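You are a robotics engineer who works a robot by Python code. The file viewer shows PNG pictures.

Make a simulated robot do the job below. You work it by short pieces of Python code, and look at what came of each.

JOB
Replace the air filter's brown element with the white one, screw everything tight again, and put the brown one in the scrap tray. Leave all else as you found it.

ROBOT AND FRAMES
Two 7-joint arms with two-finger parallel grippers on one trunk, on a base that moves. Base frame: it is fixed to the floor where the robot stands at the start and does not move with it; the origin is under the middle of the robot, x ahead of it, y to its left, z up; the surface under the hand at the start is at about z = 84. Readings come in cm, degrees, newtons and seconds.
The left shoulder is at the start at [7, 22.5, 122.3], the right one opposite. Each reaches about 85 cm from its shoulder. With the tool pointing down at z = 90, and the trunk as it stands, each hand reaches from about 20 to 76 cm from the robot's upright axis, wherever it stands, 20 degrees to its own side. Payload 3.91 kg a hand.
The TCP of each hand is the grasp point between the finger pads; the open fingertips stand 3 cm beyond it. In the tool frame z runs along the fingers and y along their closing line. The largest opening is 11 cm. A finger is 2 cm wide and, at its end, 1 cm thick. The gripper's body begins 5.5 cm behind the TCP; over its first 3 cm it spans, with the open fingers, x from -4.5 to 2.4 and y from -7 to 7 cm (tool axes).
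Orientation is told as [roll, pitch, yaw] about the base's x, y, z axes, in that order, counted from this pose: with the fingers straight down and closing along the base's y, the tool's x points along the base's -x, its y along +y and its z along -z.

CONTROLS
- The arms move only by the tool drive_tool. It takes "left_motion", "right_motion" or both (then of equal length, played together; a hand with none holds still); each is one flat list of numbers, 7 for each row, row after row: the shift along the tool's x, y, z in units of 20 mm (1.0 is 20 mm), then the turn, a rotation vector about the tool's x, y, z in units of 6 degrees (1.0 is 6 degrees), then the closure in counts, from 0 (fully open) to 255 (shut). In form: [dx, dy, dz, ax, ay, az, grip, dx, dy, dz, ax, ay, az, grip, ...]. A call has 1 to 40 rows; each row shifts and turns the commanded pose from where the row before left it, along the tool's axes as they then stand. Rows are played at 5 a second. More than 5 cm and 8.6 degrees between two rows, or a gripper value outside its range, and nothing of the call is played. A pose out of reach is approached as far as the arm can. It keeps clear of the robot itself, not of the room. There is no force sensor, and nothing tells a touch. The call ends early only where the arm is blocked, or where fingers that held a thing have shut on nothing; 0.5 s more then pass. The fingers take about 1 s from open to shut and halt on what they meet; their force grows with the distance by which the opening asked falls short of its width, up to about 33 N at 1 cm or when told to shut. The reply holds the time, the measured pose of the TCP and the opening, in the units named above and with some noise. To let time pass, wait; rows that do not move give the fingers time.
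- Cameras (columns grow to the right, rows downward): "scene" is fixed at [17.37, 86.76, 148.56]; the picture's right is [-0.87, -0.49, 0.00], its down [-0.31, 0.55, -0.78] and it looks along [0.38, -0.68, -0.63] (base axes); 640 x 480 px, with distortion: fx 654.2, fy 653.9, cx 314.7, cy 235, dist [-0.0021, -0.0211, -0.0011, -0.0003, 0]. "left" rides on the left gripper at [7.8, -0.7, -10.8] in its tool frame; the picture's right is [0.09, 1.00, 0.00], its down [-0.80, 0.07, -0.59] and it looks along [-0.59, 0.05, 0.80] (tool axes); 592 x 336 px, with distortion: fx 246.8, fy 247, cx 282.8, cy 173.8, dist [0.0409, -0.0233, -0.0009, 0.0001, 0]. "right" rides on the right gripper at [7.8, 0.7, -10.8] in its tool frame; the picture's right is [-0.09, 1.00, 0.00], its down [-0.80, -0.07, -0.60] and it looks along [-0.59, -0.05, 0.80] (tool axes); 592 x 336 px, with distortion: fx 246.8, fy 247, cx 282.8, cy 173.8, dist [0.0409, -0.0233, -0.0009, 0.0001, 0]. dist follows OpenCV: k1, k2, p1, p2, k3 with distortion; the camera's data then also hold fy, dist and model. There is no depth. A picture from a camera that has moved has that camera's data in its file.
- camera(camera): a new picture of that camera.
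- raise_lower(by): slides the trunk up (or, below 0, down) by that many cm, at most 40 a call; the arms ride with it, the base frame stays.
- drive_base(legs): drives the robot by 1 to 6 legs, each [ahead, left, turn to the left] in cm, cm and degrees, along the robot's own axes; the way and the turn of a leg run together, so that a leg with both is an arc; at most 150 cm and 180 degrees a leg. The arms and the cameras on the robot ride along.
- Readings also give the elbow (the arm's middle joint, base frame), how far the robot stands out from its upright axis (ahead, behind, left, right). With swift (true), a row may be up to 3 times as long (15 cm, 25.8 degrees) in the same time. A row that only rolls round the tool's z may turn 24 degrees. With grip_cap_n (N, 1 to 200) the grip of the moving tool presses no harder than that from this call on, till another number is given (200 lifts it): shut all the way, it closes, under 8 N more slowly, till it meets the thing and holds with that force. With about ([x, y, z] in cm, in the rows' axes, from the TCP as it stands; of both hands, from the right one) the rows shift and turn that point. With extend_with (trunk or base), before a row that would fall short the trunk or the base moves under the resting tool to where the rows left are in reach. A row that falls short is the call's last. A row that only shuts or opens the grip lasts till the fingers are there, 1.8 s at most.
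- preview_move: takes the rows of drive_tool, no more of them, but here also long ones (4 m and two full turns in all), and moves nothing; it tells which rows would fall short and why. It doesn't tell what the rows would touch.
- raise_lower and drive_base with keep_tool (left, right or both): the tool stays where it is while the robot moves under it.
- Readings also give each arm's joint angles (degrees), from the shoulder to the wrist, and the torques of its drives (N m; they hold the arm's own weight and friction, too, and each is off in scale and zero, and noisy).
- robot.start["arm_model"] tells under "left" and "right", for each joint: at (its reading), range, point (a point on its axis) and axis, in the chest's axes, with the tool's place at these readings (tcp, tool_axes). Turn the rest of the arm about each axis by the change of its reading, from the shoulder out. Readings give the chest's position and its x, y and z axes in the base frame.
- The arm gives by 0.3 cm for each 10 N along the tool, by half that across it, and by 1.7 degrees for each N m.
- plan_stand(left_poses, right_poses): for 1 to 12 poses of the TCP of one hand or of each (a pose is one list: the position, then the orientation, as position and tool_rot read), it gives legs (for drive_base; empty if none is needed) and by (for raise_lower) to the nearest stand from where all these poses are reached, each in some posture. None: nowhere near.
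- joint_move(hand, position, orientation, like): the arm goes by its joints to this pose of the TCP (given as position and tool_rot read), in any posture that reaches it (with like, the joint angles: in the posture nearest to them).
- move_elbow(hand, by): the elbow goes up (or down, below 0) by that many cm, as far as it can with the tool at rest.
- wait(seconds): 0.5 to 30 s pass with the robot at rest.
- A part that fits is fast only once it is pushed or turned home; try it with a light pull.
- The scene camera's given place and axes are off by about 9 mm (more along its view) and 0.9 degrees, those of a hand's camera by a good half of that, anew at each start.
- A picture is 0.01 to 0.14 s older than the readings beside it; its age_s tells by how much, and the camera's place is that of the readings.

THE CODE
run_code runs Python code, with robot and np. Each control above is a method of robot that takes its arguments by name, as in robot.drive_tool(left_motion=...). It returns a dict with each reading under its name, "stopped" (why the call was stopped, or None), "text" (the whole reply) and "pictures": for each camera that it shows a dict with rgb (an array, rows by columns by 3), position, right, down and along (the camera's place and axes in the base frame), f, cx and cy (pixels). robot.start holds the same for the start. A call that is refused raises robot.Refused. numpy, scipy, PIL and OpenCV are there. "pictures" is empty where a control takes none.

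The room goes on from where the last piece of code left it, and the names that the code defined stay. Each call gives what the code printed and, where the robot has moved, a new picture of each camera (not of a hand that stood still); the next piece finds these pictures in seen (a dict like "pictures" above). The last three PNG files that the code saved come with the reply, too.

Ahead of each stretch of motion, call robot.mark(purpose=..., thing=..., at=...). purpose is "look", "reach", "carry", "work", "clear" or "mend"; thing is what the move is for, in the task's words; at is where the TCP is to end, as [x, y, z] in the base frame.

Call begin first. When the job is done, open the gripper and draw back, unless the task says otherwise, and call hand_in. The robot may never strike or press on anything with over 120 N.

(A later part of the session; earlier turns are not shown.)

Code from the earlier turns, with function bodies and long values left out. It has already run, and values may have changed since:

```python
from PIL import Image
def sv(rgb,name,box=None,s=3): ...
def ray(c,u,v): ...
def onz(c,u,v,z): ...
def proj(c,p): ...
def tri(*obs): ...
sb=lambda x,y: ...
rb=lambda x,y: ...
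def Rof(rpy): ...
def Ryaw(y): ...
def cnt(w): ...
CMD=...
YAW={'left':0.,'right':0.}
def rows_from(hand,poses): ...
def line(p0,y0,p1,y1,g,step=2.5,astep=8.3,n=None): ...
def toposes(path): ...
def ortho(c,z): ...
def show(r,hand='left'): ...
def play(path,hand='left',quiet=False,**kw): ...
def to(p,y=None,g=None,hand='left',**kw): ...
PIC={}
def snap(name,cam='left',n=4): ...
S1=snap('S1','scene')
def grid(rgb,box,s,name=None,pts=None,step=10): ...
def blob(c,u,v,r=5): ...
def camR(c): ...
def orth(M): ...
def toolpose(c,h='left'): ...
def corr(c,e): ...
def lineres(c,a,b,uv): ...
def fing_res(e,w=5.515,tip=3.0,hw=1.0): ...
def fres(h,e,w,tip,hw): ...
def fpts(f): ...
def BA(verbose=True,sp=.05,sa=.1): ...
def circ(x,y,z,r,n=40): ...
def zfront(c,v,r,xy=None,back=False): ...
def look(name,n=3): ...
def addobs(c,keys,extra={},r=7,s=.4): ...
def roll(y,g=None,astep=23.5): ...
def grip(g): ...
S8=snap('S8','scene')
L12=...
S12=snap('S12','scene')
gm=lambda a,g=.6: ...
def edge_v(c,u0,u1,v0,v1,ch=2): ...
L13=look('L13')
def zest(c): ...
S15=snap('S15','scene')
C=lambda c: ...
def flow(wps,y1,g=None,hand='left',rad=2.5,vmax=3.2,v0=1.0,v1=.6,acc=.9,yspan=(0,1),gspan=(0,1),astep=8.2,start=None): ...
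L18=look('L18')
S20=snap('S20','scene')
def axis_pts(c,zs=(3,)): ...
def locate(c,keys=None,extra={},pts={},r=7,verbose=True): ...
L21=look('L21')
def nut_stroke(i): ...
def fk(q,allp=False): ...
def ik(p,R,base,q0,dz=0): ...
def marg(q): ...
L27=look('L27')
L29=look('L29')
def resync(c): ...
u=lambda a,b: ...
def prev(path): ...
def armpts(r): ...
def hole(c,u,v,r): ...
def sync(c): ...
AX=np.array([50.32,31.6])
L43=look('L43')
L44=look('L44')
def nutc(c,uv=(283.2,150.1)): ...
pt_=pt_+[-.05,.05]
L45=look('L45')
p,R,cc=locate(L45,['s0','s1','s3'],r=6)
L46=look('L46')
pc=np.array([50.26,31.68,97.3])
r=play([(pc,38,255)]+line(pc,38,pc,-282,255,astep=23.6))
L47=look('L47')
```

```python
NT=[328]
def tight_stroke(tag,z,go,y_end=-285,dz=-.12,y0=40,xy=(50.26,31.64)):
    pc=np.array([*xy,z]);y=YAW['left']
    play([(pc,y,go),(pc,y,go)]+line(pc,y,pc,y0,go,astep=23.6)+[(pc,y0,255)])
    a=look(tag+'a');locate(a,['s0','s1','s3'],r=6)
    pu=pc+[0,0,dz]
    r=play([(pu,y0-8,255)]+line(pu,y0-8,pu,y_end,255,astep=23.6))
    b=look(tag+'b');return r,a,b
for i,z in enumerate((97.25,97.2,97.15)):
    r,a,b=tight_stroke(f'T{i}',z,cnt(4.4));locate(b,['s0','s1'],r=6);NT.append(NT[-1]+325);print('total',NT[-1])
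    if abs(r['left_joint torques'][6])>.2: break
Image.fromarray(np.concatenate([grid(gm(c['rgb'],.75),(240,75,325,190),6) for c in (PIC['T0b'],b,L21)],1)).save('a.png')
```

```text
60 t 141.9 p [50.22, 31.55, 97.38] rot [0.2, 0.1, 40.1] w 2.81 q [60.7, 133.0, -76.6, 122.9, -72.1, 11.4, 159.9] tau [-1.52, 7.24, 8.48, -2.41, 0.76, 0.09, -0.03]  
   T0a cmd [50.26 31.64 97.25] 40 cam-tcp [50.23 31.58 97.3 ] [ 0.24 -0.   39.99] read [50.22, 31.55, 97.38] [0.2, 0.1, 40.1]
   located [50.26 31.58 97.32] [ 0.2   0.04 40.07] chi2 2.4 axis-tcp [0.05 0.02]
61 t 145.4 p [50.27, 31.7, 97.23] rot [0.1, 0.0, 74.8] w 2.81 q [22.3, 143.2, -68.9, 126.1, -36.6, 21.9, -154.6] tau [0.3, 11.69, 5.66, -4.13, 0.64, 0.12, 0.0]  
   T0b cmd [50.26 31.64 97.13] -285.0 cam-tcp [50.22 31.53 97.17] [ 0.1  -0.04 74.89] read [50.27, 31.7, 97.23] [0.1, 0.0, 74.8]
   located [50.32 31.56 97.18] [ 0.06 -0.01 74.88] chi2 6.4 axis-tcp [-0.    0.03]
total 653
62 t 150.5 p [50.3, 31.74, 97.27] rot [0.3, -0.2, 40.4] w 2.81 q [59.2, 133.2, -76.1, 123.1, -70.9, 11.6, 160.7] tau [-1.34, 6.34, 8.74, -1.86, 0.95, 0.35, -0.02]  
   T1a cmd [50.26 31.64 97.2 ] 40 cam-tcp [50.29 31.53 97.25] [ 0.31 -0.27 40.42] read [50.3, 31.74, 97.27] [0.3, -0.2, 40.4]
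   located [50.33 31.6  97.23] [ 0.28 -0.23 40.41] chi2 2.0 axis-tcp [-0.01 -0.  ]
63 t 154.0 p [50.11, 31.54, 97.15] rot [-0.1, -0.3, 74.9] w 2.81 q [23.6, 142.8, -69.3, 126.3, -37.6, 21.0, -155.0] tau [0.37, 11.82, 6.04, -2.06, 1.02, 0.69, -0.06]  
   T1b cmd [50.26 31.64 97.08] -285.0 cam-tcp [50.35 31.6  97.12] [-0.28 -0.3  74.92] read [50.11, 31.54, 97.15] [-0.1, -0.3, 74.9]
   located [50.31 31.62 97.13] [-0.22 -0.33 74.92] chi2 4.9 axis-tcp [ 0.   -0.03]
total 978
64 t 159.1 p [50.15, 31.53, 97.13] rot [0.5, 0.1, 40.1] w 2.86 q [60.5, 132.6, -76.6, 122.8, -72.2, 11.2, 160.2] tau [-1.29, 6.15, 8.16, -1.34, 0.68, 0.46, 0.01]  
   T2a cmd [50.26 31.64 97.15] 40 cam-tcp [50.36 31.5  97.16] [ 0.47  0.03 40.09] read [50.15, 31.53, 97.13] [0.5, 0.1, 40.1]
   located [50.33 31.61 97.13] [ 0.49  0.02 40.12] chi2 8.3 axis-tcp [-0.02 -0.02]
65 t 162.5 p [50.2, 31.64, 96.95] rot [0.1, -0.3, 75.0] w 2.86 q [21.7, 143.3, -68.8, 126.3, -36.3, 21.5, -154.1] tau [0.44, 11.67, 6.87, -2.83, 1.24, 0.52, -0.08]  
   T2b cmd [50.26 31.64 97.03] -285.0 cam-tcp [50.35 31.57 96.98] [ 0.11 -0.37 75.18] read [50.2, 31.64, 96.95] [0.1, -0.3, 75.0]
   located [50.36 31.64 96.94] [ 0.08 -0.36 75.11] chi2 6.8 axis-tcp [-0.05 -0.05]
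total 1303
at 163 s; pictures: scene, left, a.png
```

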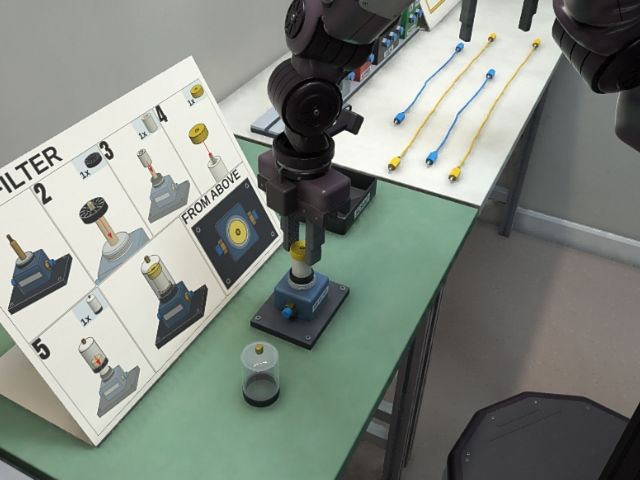

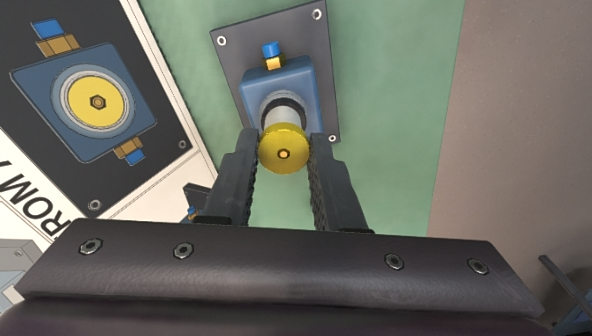

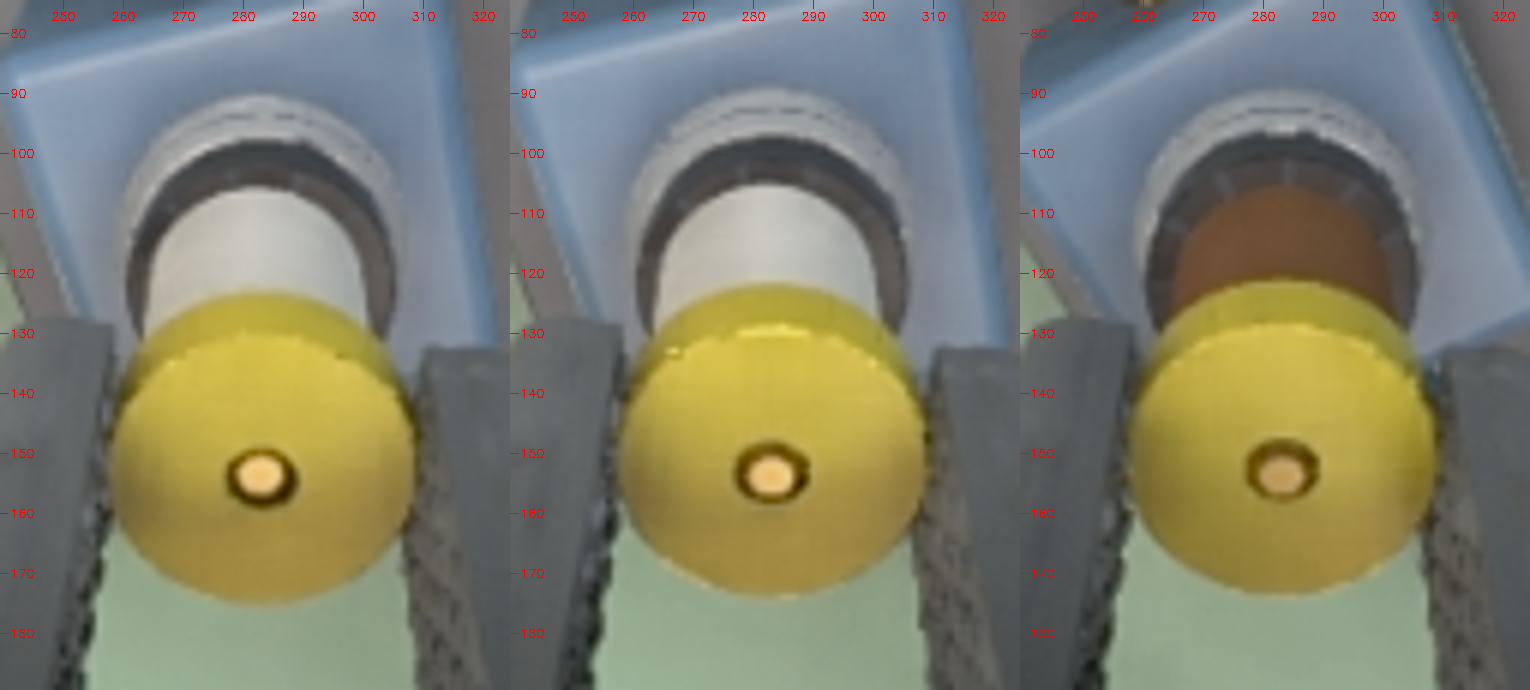

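```python
pc=np.array([50.25,31.62,97.15]);y=YAW['left'];go=cnt(4.4)
play([(pc,y,go),(pc,y,go)]+line(pc,y,pc,40,go,astep=23.6)+[(pc,40,255)],grip_cap_n=18)
T3a=look('T3a')
for k in range(14):
    r=play(roll(YAW['left']-23))
    if r['left_joint torques'][6]<-.17: break
print('total',NT[-1]+40-YAW['left'])
T3b=look('T3b')
Image.fromarray(np.concatenate([grid(gm(c['rgb'],.75),(240,75,325,190),6) for c in (T3a,T3b,L21)],1)).save('a.png')
```

```text
66 t 167.3 p [50.12, 31.5, 97.18] rot [0.4, 0.1, 40.1] w 2.9 q [58.9, 133.2, -76.0, 123.0, -70.8, 12.0, 160.2] tau [-1.93, 6.29, 8.11, -2.58, 0.56, 0.05, 0.01]  
   T3a cmd [50.25 31.62 97.15] 40 cam-tcp [50.09 31.52 97.27] [ 0.28  0.1  40.11] read [50.12, 31.5, 97.18] [0.4, 0.1, 40.1]
67 t 168.0 p [50.1, 31.53, 97.17] rot [0.2, 0.1, 16.8] w 2.91 q [56.2, 133.9, -75.3, 123.3, -68.4, 12.9, 137.5] tau [-2.02, 7.64, 7.89, -1.95, 0.83, 0.13, -0.09]  
68 t 168.6 p [50.08, 31.56, 97.15] rot [0.2, 0.2, -6.0] w 2.92 q [53.2, 134.4, -74.4, 123.5, -66.2, 13.8, 115.4] tau [-1.09, 6.92, 7.75, -1.47, 1.25, 0.29, -0.07]  
69 t 169.1 p [50.09, 31.58, 97.15] rot [0.2, 0.4, -28.8] w 2.92 q [51.4, 134.8, -73.8, 123.7, -64.8, 14.3, 93.0] tau [-0.61, 8.3, 8.45, -1.62, 1.31, 0.27, -0.04]  
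70 t 169.8 p [50.11, 31.58, 97.14] rot [0.2, 0.7, -51.9] w 2.92 q [48.1, 135.3, -72.7, 124.0, -62.5, 14.9, 70.8] tau [-0.81, 7.71, 8.75, -1.88, 1.41, 0.46, -0.08]  
71 t 170.3 p [50.13, 31.6, 97.14] rot [0.0, 0.5, -74.8] w 2.89 q [45.2, 136.2, -72.3, 124.3, -59.5, 15.8, 48.6] tau [0.16, 9.29, 8.18, -1.94, 1.46, 0.44, -0.11]  
72 t 171.1 p [50.01, 31.55, 97.17] rot [-0.1, 0.3, -97.8] w 2.93 q [43.1, 136.6, -71.9, 124.5, -57.5, 16.4, 26.1] tau [-0.82, 9.51, 8.31, -3.2, 1.0, 0.04, -0.12]  
73 t 172.0 p [50.14, 31.49, 97.14] rot [-0.4, -0.2, -121.2] w 2.87 q [39.8, 137.3, -71.2, 124.6, -54.6, 17.8, 3.8] tau [0.23, 11.54, 8.06, -4.12, 1.23, -0.83, -0.13]  
74 t 172.7 p [50.21, 31.72, 97.12] rot [-0.3, -0.2, -143.8] w 2.88 q [36.5, 138.4, -70.7, 124.9, -51.4, 18.6, -18.1] tau [-0.35, 10.4, 7.82, -3.23, 1.16, -0.3, -0.29]  
total 1487.0
   T3b cmd [50.25 31.62 97.15] -144.0 cam-tcp [50.19 31.44 97.08] [  -0.38   -0.41 -143.78] read [50.21, 31.72, 97.12] [-0.3, -0.2, -143.8]
at 173 s; pictures: scene, left, a.png
```

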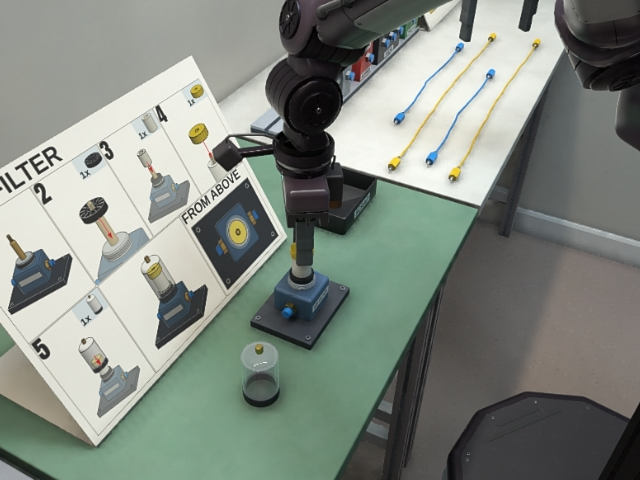

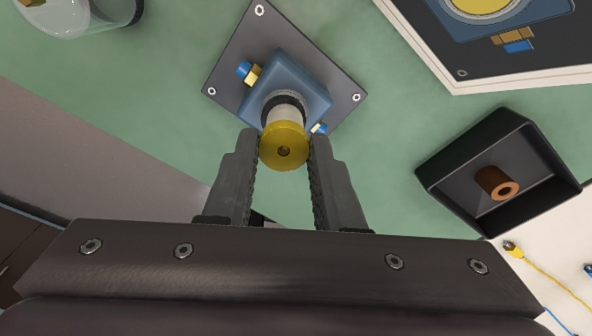

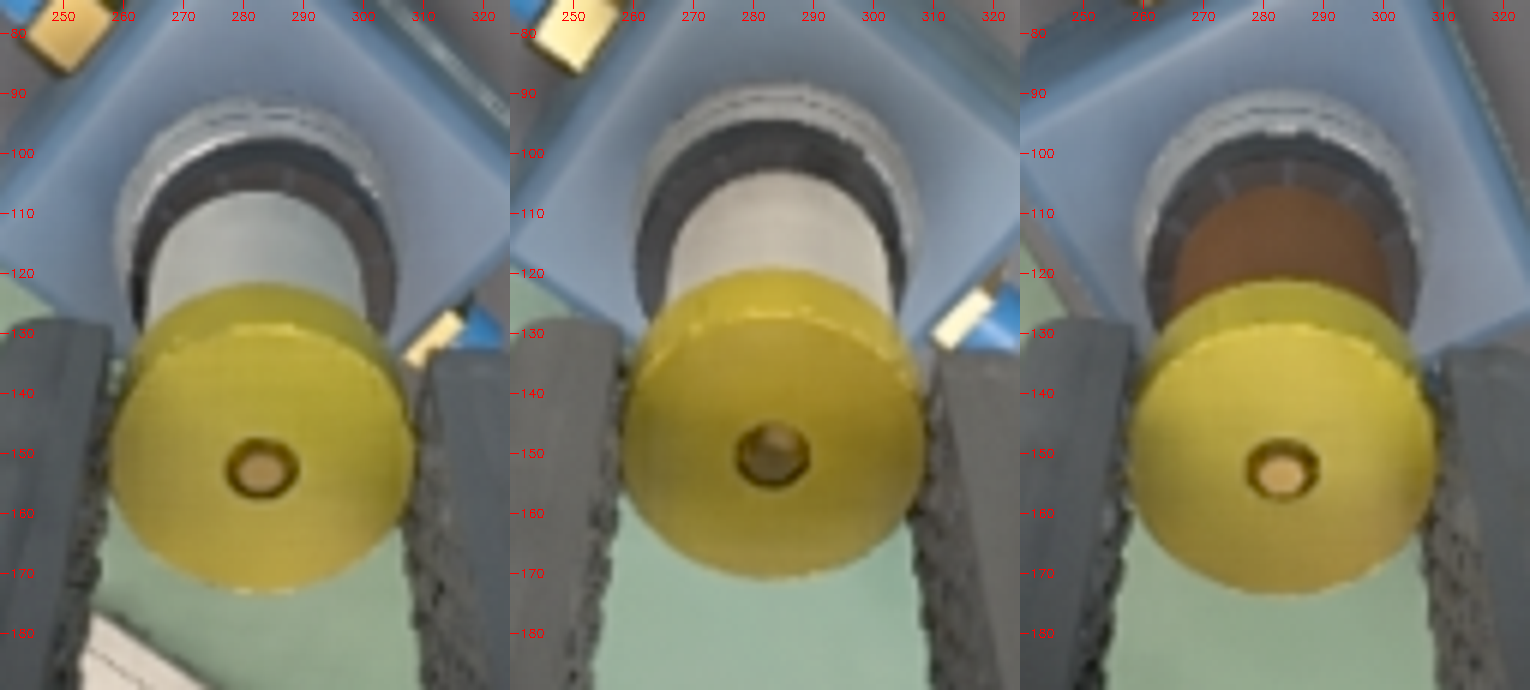

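```python
r=play(grip(255)+roll(YAW['left']-10),grip_cap_n=200)
T3c=look('T3c',6)
if r['left_joint torques'][6]>-.6:
    r=play(roll(YAW['left']-15))
T3d=look('T3d',6)
Image.fromarray(np.concatenate([grid(gm(c['rgb'],.9),(250,90,316,180),8) for c in (T3b,T3c,T3d)],1)).save('a.png')
```

```text
75 t 173.7 p [50.17, 31.71, 97.12] rot [-0.4, -0.1, -153.6] w 2.85 q [35.2, 139.1, -70.4, 125.5, -50.0, 18.5, -27.3] tau [0.4, 11.47, 7.78, -3.11, 1.34, 0.34, -0.39]  
   T3c cmd [50.25 31.62 97.15] -154.0 cam-tcp [50.17 31.53 97.17] [  -0.39   -0.03 -153.56] read [50.17, 31.71, 97.12] [-0.4, -0.1, -153.6]
76 t 174.3 p [50.25, 31.77, 97.12] rot [-0.1, -0.3, -168.6] w 2.92 q [32.9, 139.5, -70.1, 125.2, -47.8, 19.4, -41.8] tau [-0.1, 11.28, 8.01, -2.53, 1.45, 0.24, -0.39]  
   T3d cmd [50.25 31.62 97.15] -169.0 cam-tcp [50.16 31.54 97.17] [  -0.24   -0.34 -168.58] read [50.25, 31.77, 97.12] [-0.1, -0.3, -168.6]
at 174 s; pictures: scene, left, a.png
```

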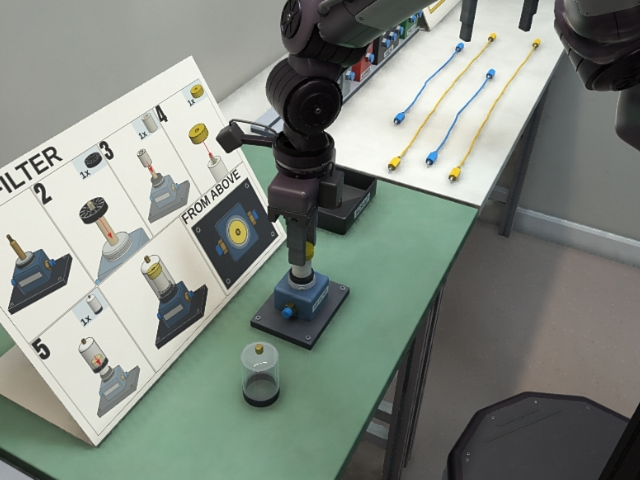

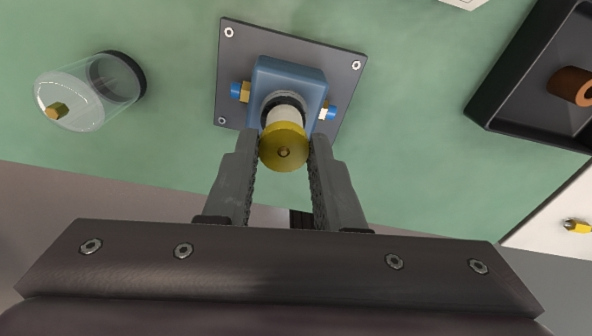

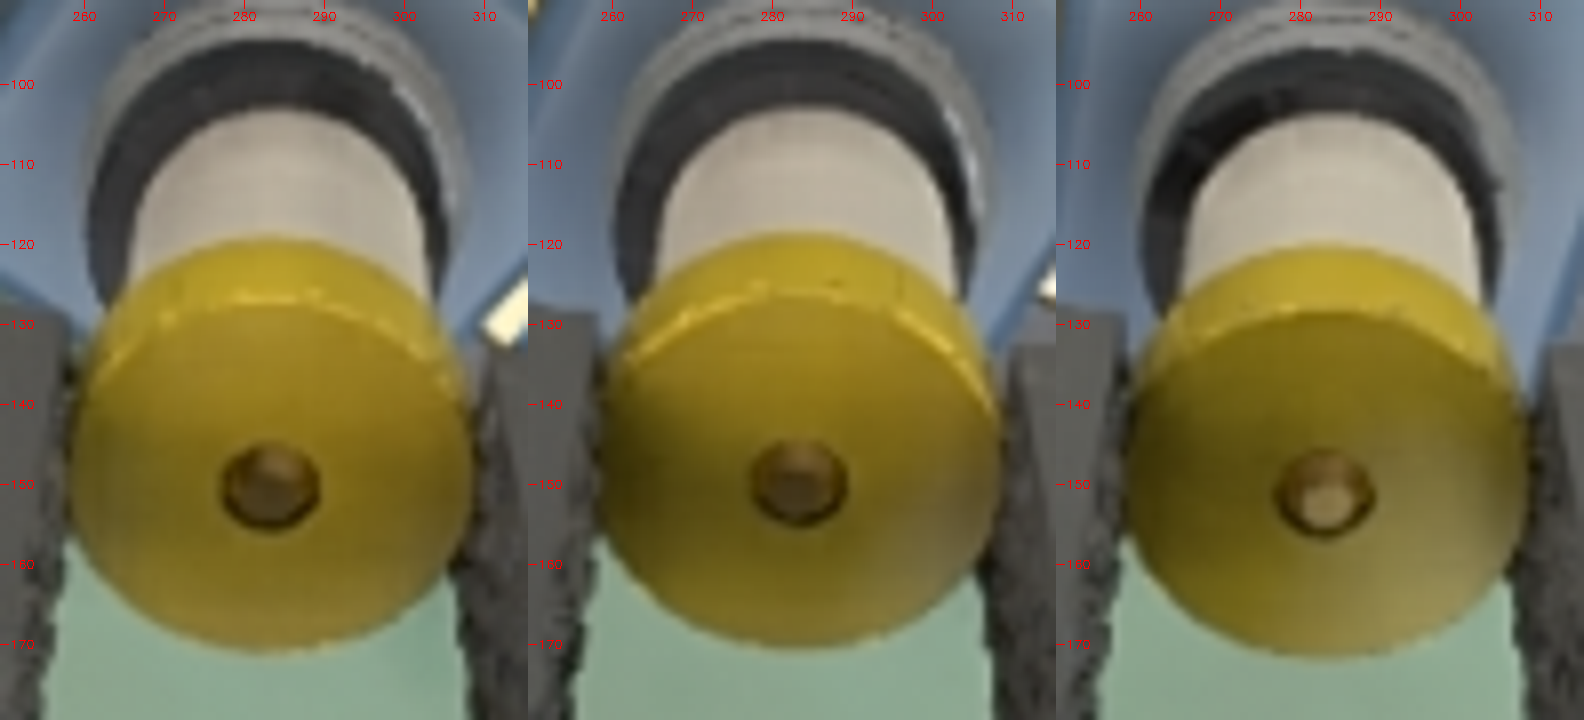

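```python
print(onz(L29['fit'][2],483.5,85.5,92.29),onz(L27['fit'][2],558,117,92.29))
BP=np.array([47.32,45.93])
CMD['left'][1]=Rof([0,-.1,-168.8])
robot.mark(purpose='clear',thing='yellow nut',at=[50.3,31.6,97.2])
r=play([(CMD['left'][0].copy(),-169,cnt(6.5))]*3)
L48=look('L48');locate(L48,['s0','s2','s3'],r=6)
robot.mark(purpose='reach',thing='clear bowl',at=[*BP,89.3])
path=flow([(50.25,31.62,100.5),(*BP,99),(*BP,89.35)],-55,yspan=(.1,.75),rad=2.5);prev(path)
r=play(path)
L49=look('L49');p,R,cc=locate(L49);S49=snap('S49','scene')
Image.fromarray(np.concatenate([grid(c['rgb'],(220,80,345,235),6,pts=axis_pts(c,(toolpose(c)[0][2]-92.29,))) for c in (L18,L49)],1)).save('a.png')
Image.fromarray(np.concatenate([grid(c['rgb'],(270,215,335,305),8) for c in (S20,S49)],1)).save('b.png')
```

```text
[47.21619067 46.00580753 92.29      ] [47.16055447 45.94864581 92.29      ]
77 t 175.6 p [50.2, 31.52, 97.1] rot [-0.4, 0.1, -169.2] w 6.48 q [32.9, 139.8, -70.1, 125.7, -47.5, 18.9, -42.1] tau [-0.34, 12.52, 5.7, -3.14, 0.17, -0.08, -0.03]  
   L48 cmd [50.25 31.62 97.15] -169 cam-tcp [50.21 31.31 97.1 ] [  -0.37    0.2  -169.18] read [50.2, 31.52, 97.1] [-0.4, 0.1, -169.2]
   located [50.26 31.41 97.12] [  -0.39    0.16 -169.17] chi2 4.8 axis-tcp [0.05 0.19]
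19 every row is in reach
78 t 180.2 p [47.31, 45.78, 89.28] rot [0.1, 0.3, -55.3] w 6.48 q [60.9, 134.0, -100.5, 101.6, -54.7, 13.0, 40.4] tau [-4.56, 9.3, 7.11, -2.41, 0.03, -0.01, -0.03]  
   L49 cmd [47.32 45.93 89.35] -55.0 cam-tcp [47.42 45.88 89.4 ] [  0.09   0.13 -55.27] read [47.31, 45.78, 89.28] [0.1, 0.3, -55.3]
   located [47.36 45.83 89.34] [  0.1    0.22 -55.28] chi2 0.0 axis-tcp [  2.95 -14.23]
at 180 s; pictures: scene, left, a.png, b.png
```

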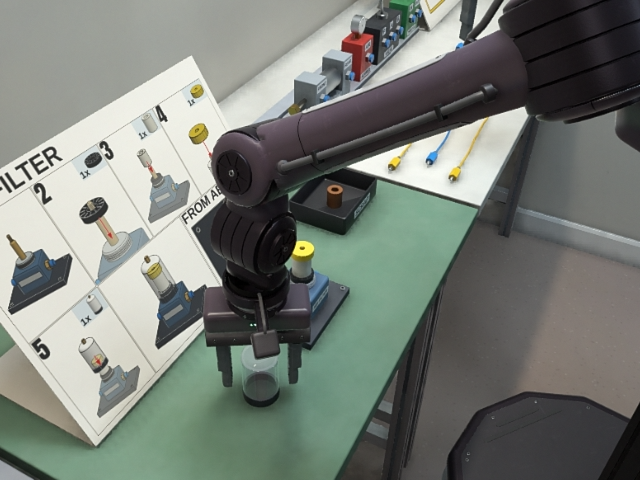

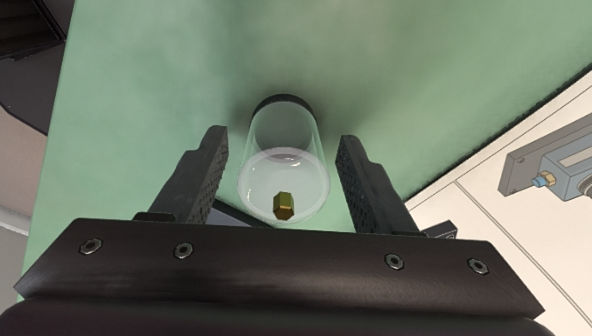

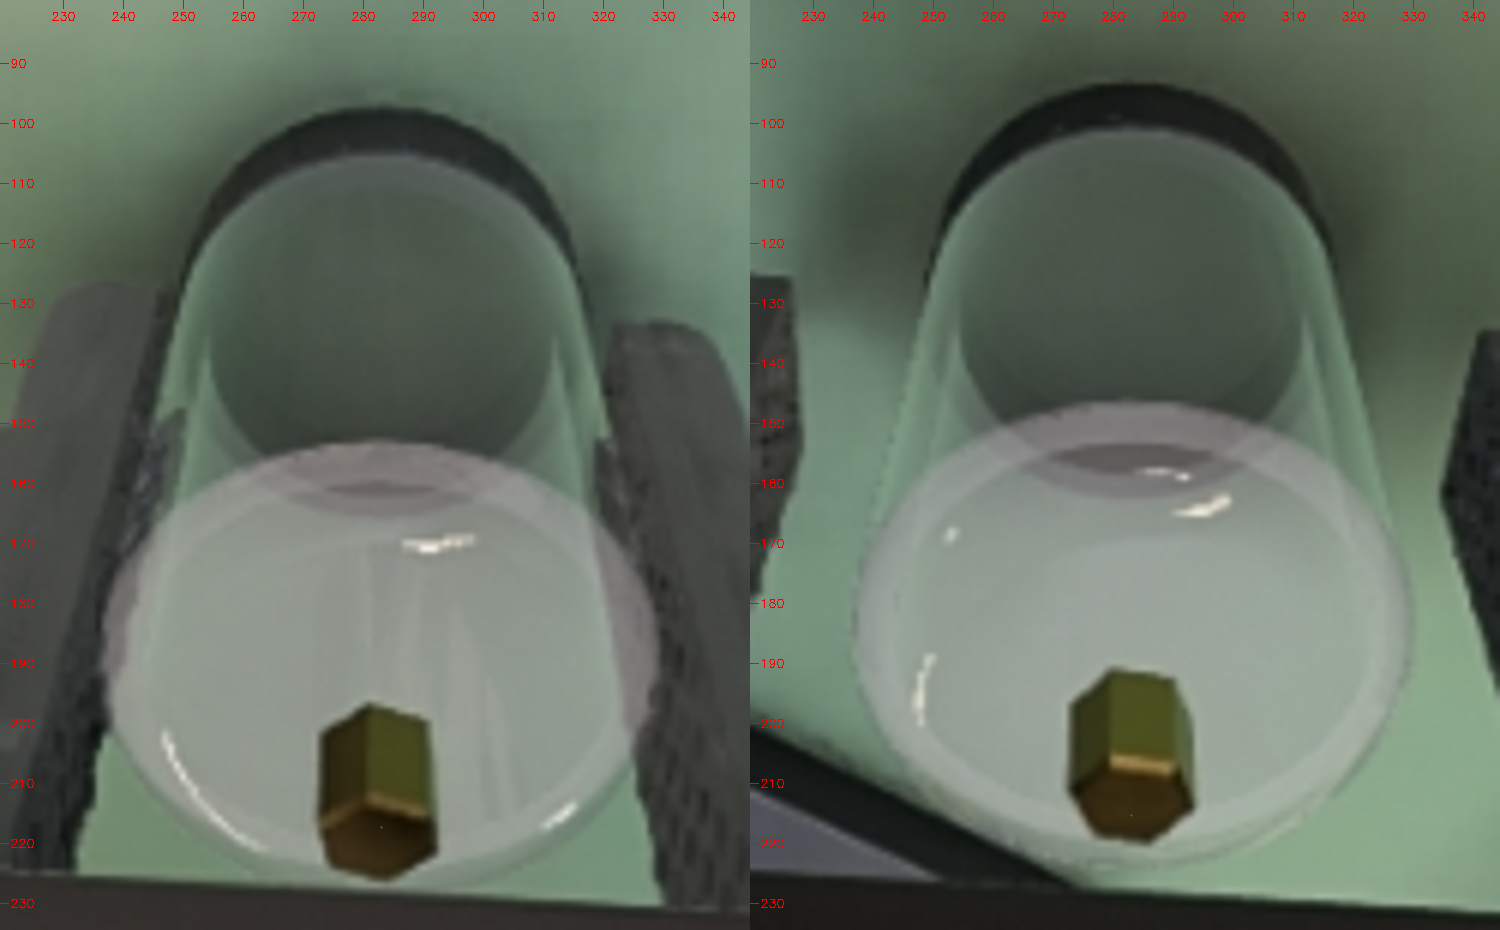

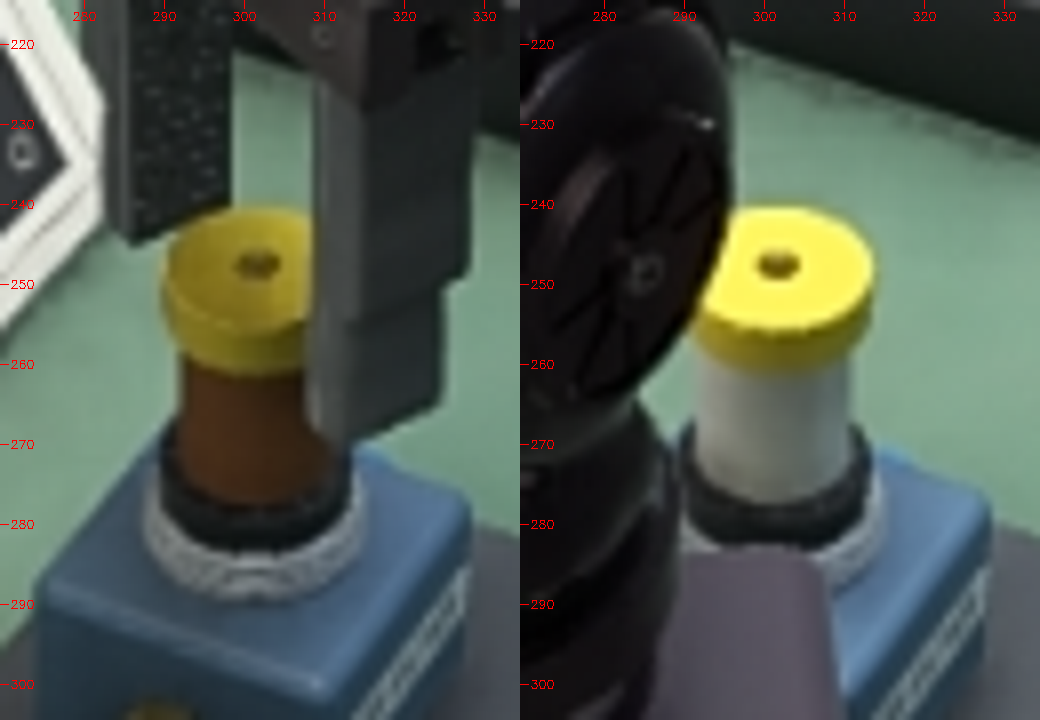

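```python
pb=CMD['left'][0]+[-.09,.13,-.12]
r=play([(pb,-55,cnt(5.3)),(pb,-55,255)])
L50=look('L50');p50=locate(L50)[0]
robot.mark(purpose='carry',thing='clear bowl: onto the filter',at=[50.32,31.6,95.1])
path=flow([(pb[0],pb[1],101),(*AX,103),(*AX,101)],40,yspan=(.08,.85),rad=4);prev(path)
r=play(path)
L51=look('L51');p,R,cc=locate(L51,['s0','s1','s3'],r=6);S51=snap('S51','scene')
Image.fromarray(np.concatenate([grid(c['rgb'],(225,80,340,235),5) for c in (L13,L50,L51)],1)).save('a.png')
grid(S51['rgb'],(270,195,335,305),8,'b.png')
```

```text
79 t 181.6 p [47.21, 46.03, 89.26] rot [0.4, 0.3, -55.3] w 4.23 q [60.9, 134.1, -100.7, 101.7, -54.4, 12.7, 40.4] tau [-4.37, 8.93, 7.26, -2.67, 0.1, 0.08, -0.04]  
   L50 cmd [47.23 46.06 89.23] -55 cam-tcp [47.37 45.75 89.25] [  0.29   0.28 -55.33] read [47.21, 46.03, 89.26] [0.4, 0.3, -55.3]
   located [47.29 45.89 89.25] [  0.34   0.29 -55.31] chi2 0.0 axis-tcp [  3.03 -14.29]
16 every row is in reach
80 t 185.3 p [50.17, 31.52, 100.94] rot [-0.3, 0.1, 39.7] w 4.23 q [54.2, 137.5, -68.0, 124.2, -71.6, 18.8, 160.4] tau [-2.02, 8.63, 7.91, -2.6, 0.02, -0.01, -0.01]  
   L51 cmd [ 50.32  31.6  101.  ] 40.0 cam-tcp [ 50.08  31.63 101.09] [-0.3   0.06 39.78] read [50.17, 31.52, 100.94] [-0.3, 0.1, 39.7]
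   located [ 50.23  31.57 101.04] [-0.34  0.04 39.74] chi2 6.1 axis-tcp [0.09 0.03]
at 185 s; pictures: scene, left, a.png, b.png
```

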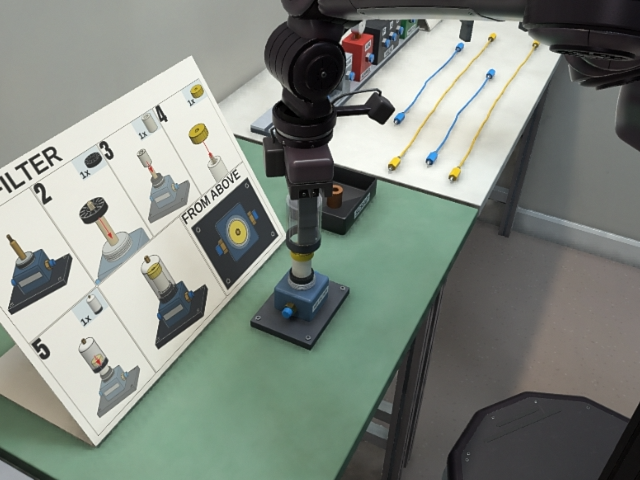

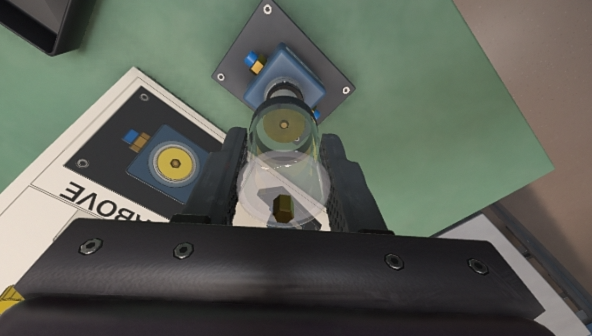

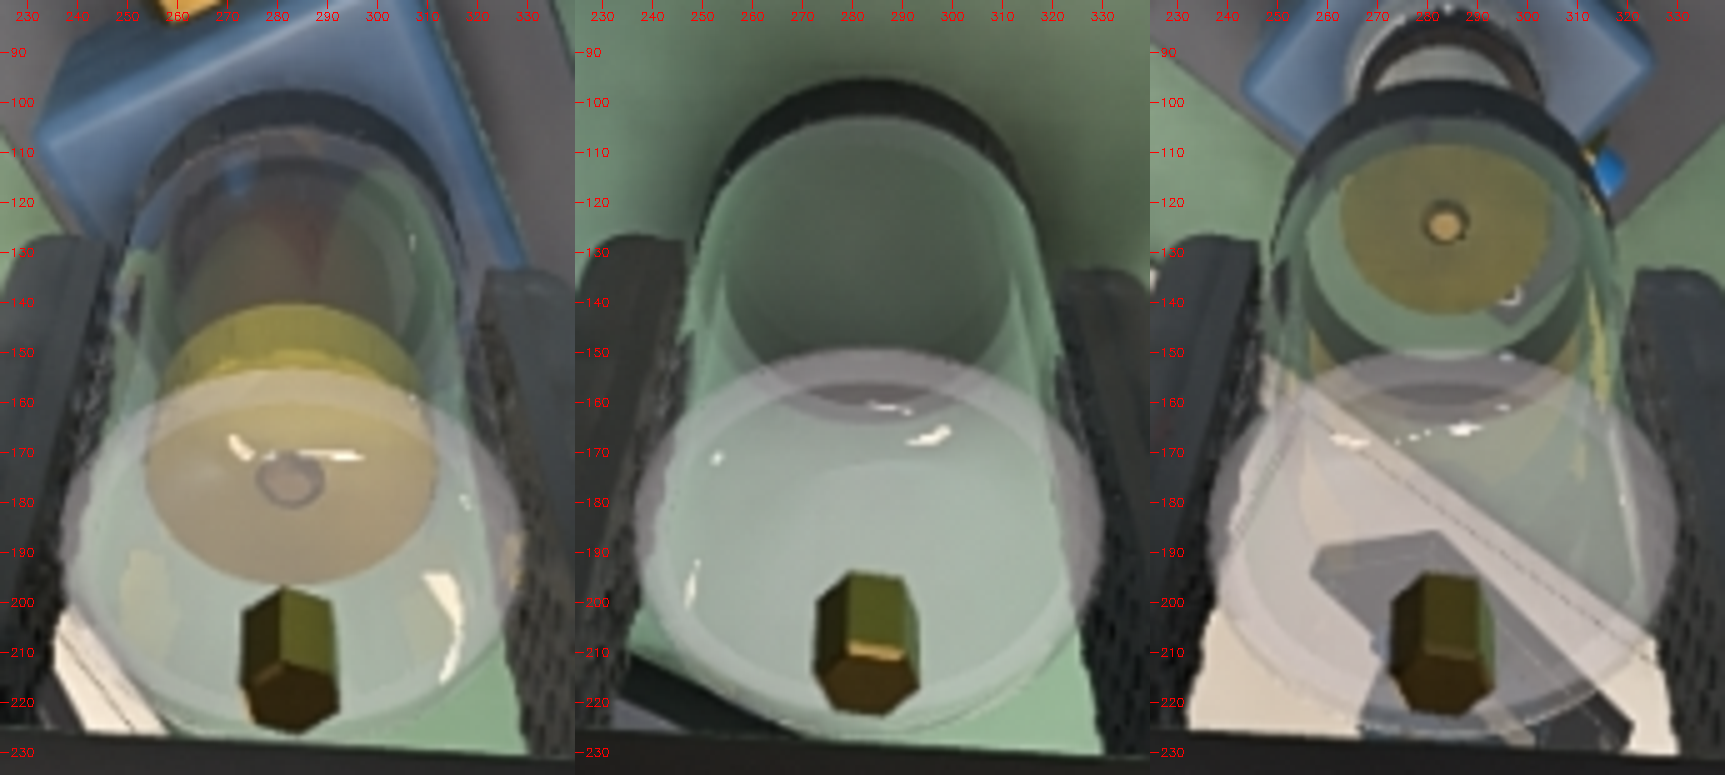

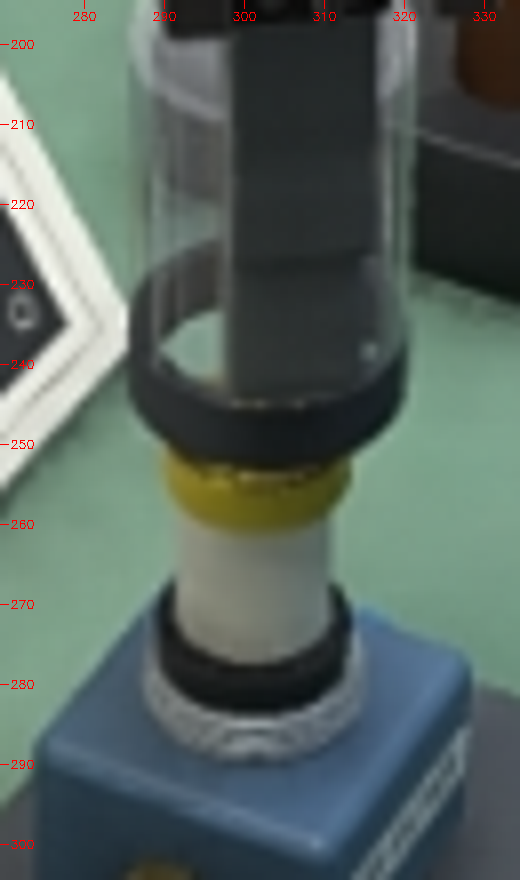

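```python
sync(L51);CMD['left'][1]=Rof([-.2,.0,39.8])
pt_=AX+[.06,.07]
r=play(to((*pt_,100.5),40,n=1)+line((*pt_,100.5),40,(*pt_,95.7),40,255,n=5))
L52=look('L52');p,R,cc=locate(L52,['s0','s1','s3'])
d=AX+[.08,.06]-p[:2];print(d)
pt_=pt_+.8*d;dz=95.7-p[2]
r=play([(np.array([*pt_,z+dz]),40,255) for z in (95.5,95.2,94.9)])
L53=look('L53');p,R,cc=locate(L53,['s0','s1','s3']);S53=snap('S53','scene')
Image.fromarray(np.concatenate([grid(c['rgb'],(225,80,340,235),5) for c in (L12,L52,L53)],1)).save('a.png')
Image.fromarray(np.concatenate([grid(gm(c['rgb']),(278,260,324,305),9) for c in (S1,S12,S15,S53)],1)).save('b.png')
```

```text
81 t 187.0 p [50.38, 31.67, 95.75] rot [0.4, 0.0, 40.2] w 4.23 q [53.7, 132.8, -77.1, 122.8, -64.6, 11.6, 161.5] tau [-1.38, 8.61, 7.3, -2.42, 0.16, -0.04, -0.04]  
   L52 cmd [50.38 31.67 95.7 ] 40.0 cam-tcp [50.5  31.58 95.69] [ 0.3   0.07 40.18] read [50.38, 31.67, 95.75] [0.4, 0.0, 40.2]
   located [50.41 31.62 95.72] [ 0.35  0.04 40.21] chi2 1.0 axis-tcp [-0.1  -0.02]
[-0.0142838   0.04454213]
82 t 187.9 p [50.35, 31.62, 94.95] rot [0.2, 0.1, 40.2] w 4.23 q [53.7, 132.1, -78.3, 122.3, -63.6, 11.1, 161.3] tau [-0.59, 8.17, 6.78, -1.97, 1.35, -0.28, -0.14]  
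   L53 cmd [50.37 31.71 94.88] 40 cam-tcp [50.4  31.65 95.15] [ 0.13  0.06 40.13] read [50.35, 31.62, 94.95] [0.2, 0.1, 40.2]
   located [50.38 31.66 95.07] [ 0.16  0.08 40.17] chi2 0.6 axis-tcp [-0.07 -0.06]
at 188 s; pictures: scene, left, a.png, b.png
```

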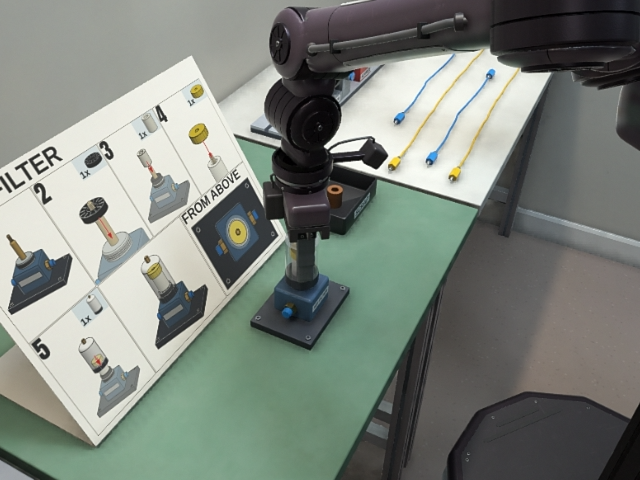

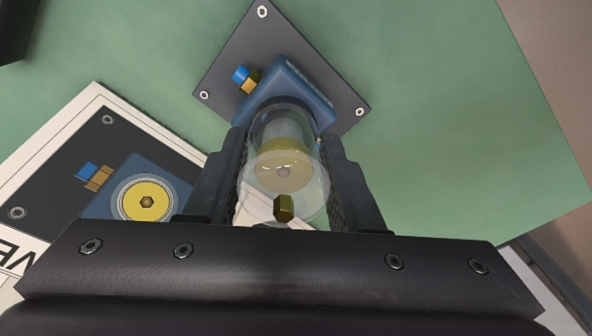

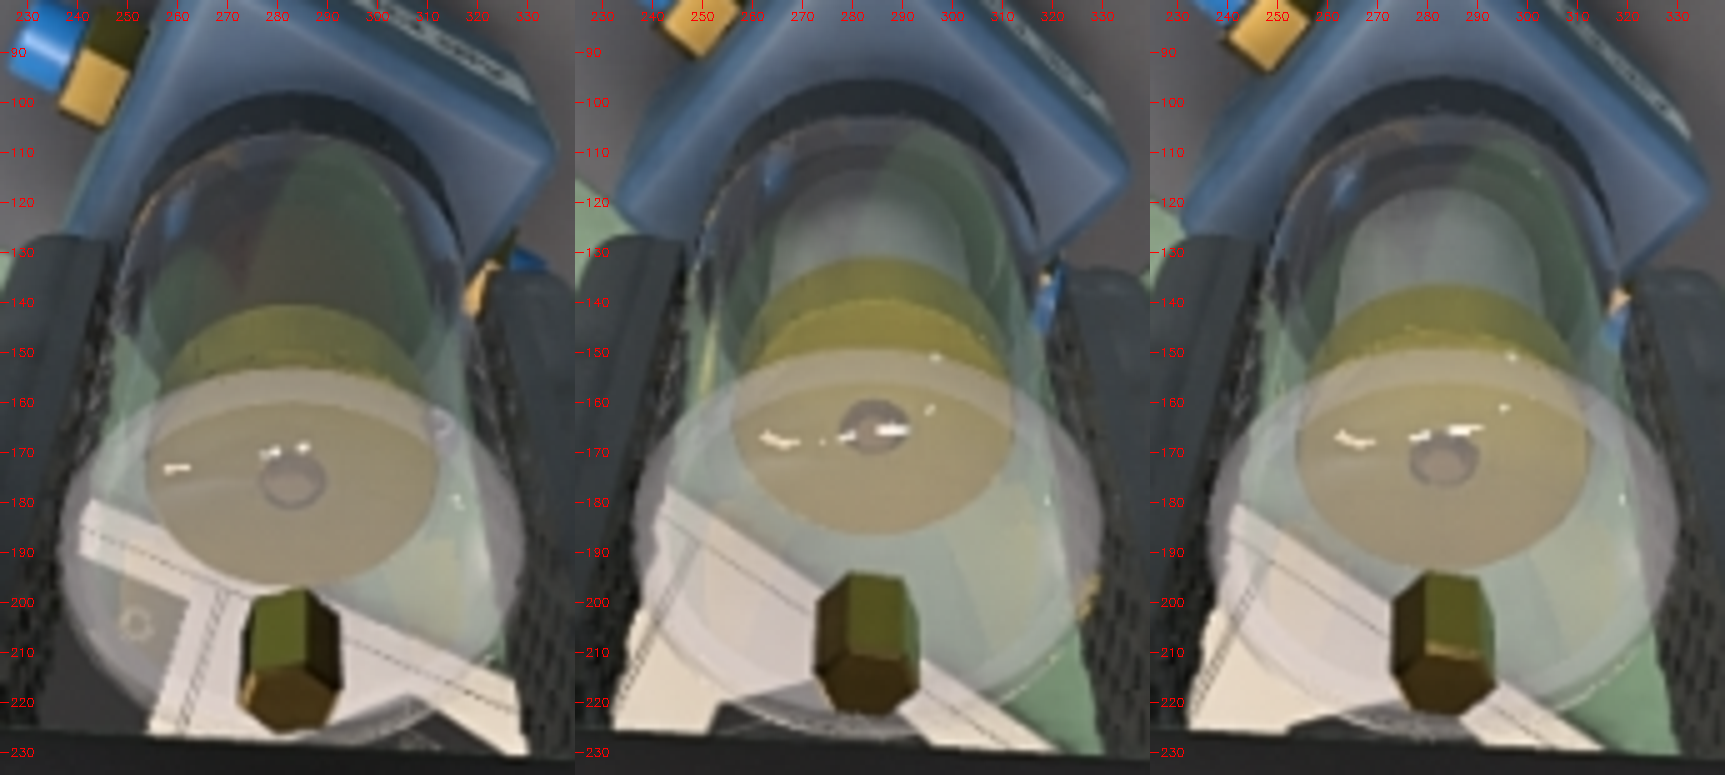

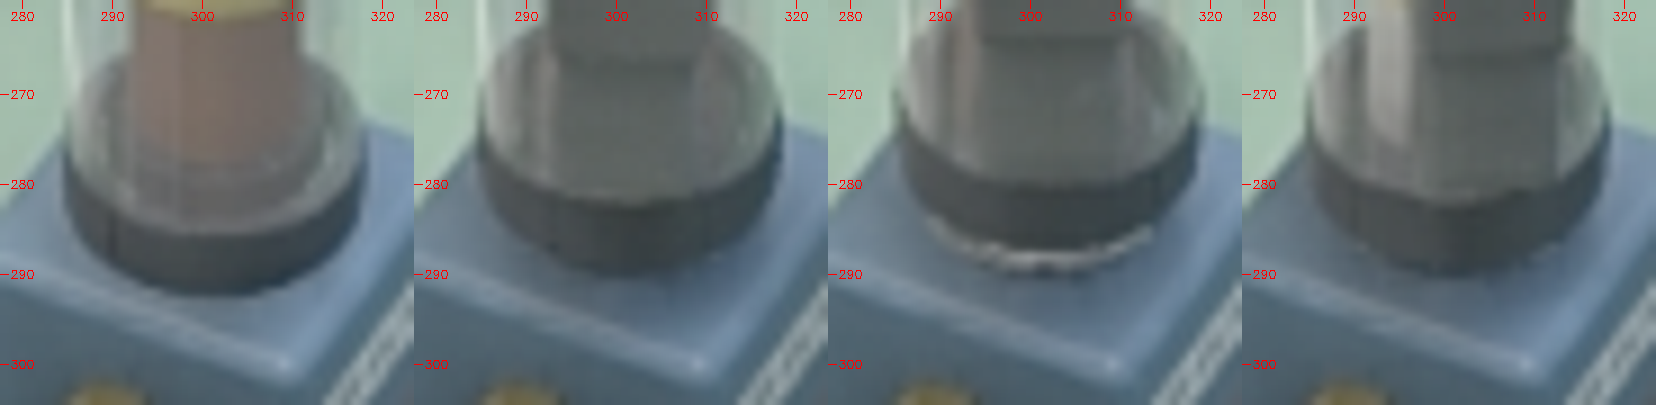

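```python
robot.mark(purpose='work',thing='clear bowl: screw on',at=[50.32,31.6,94.6])
pc=np.array([50.31,31.62,94.7])
r=play([(pc,32,255)]+line(pc,32,pc,-285,255,astep=23.6));BT=[325]
L54=look('L54');locate(L54,['s0','s1']);S54=snap('S54','scene')
Image.fromarray(np.concatenate([grid(c['rgb'],(225,80,340,235),5) for c in (L53,L54)],1)).save('a.png')
Image.fromarray(np.concatenate([grid(gm(c['rgb']),(278,260,324,305),9) for c in (S1,S8,S53,S54)],1)).save('b.png')
```

```text
83 t 191.4 p [50.22, 31.77, 94.9] rot [0.0, 0.0, 75.3] w 4.22 q [10.2, 142.8, -69.7, 125.4, -23.3, 20.4, -150.2] tau [1.65, 11.69, 3.96, -2.85, 1.03, 0.03, -0.05]  
   L54 cmd [50.31 31.62 94.7 ] -285.0 cam-tcp [50.31 31.55 94.74] [-0.02 -0.05 75.29] read [50.22, 31.77, 94.9] [0.0, 0.0, 75.3]
   located [50.34 31.69 94.84] [-0.04 -0.04 75.32] chi2 3.4 axis-tcp [-0.02 -0.09]
at 191 s; pictures: scene, left, a.png, b.png
```

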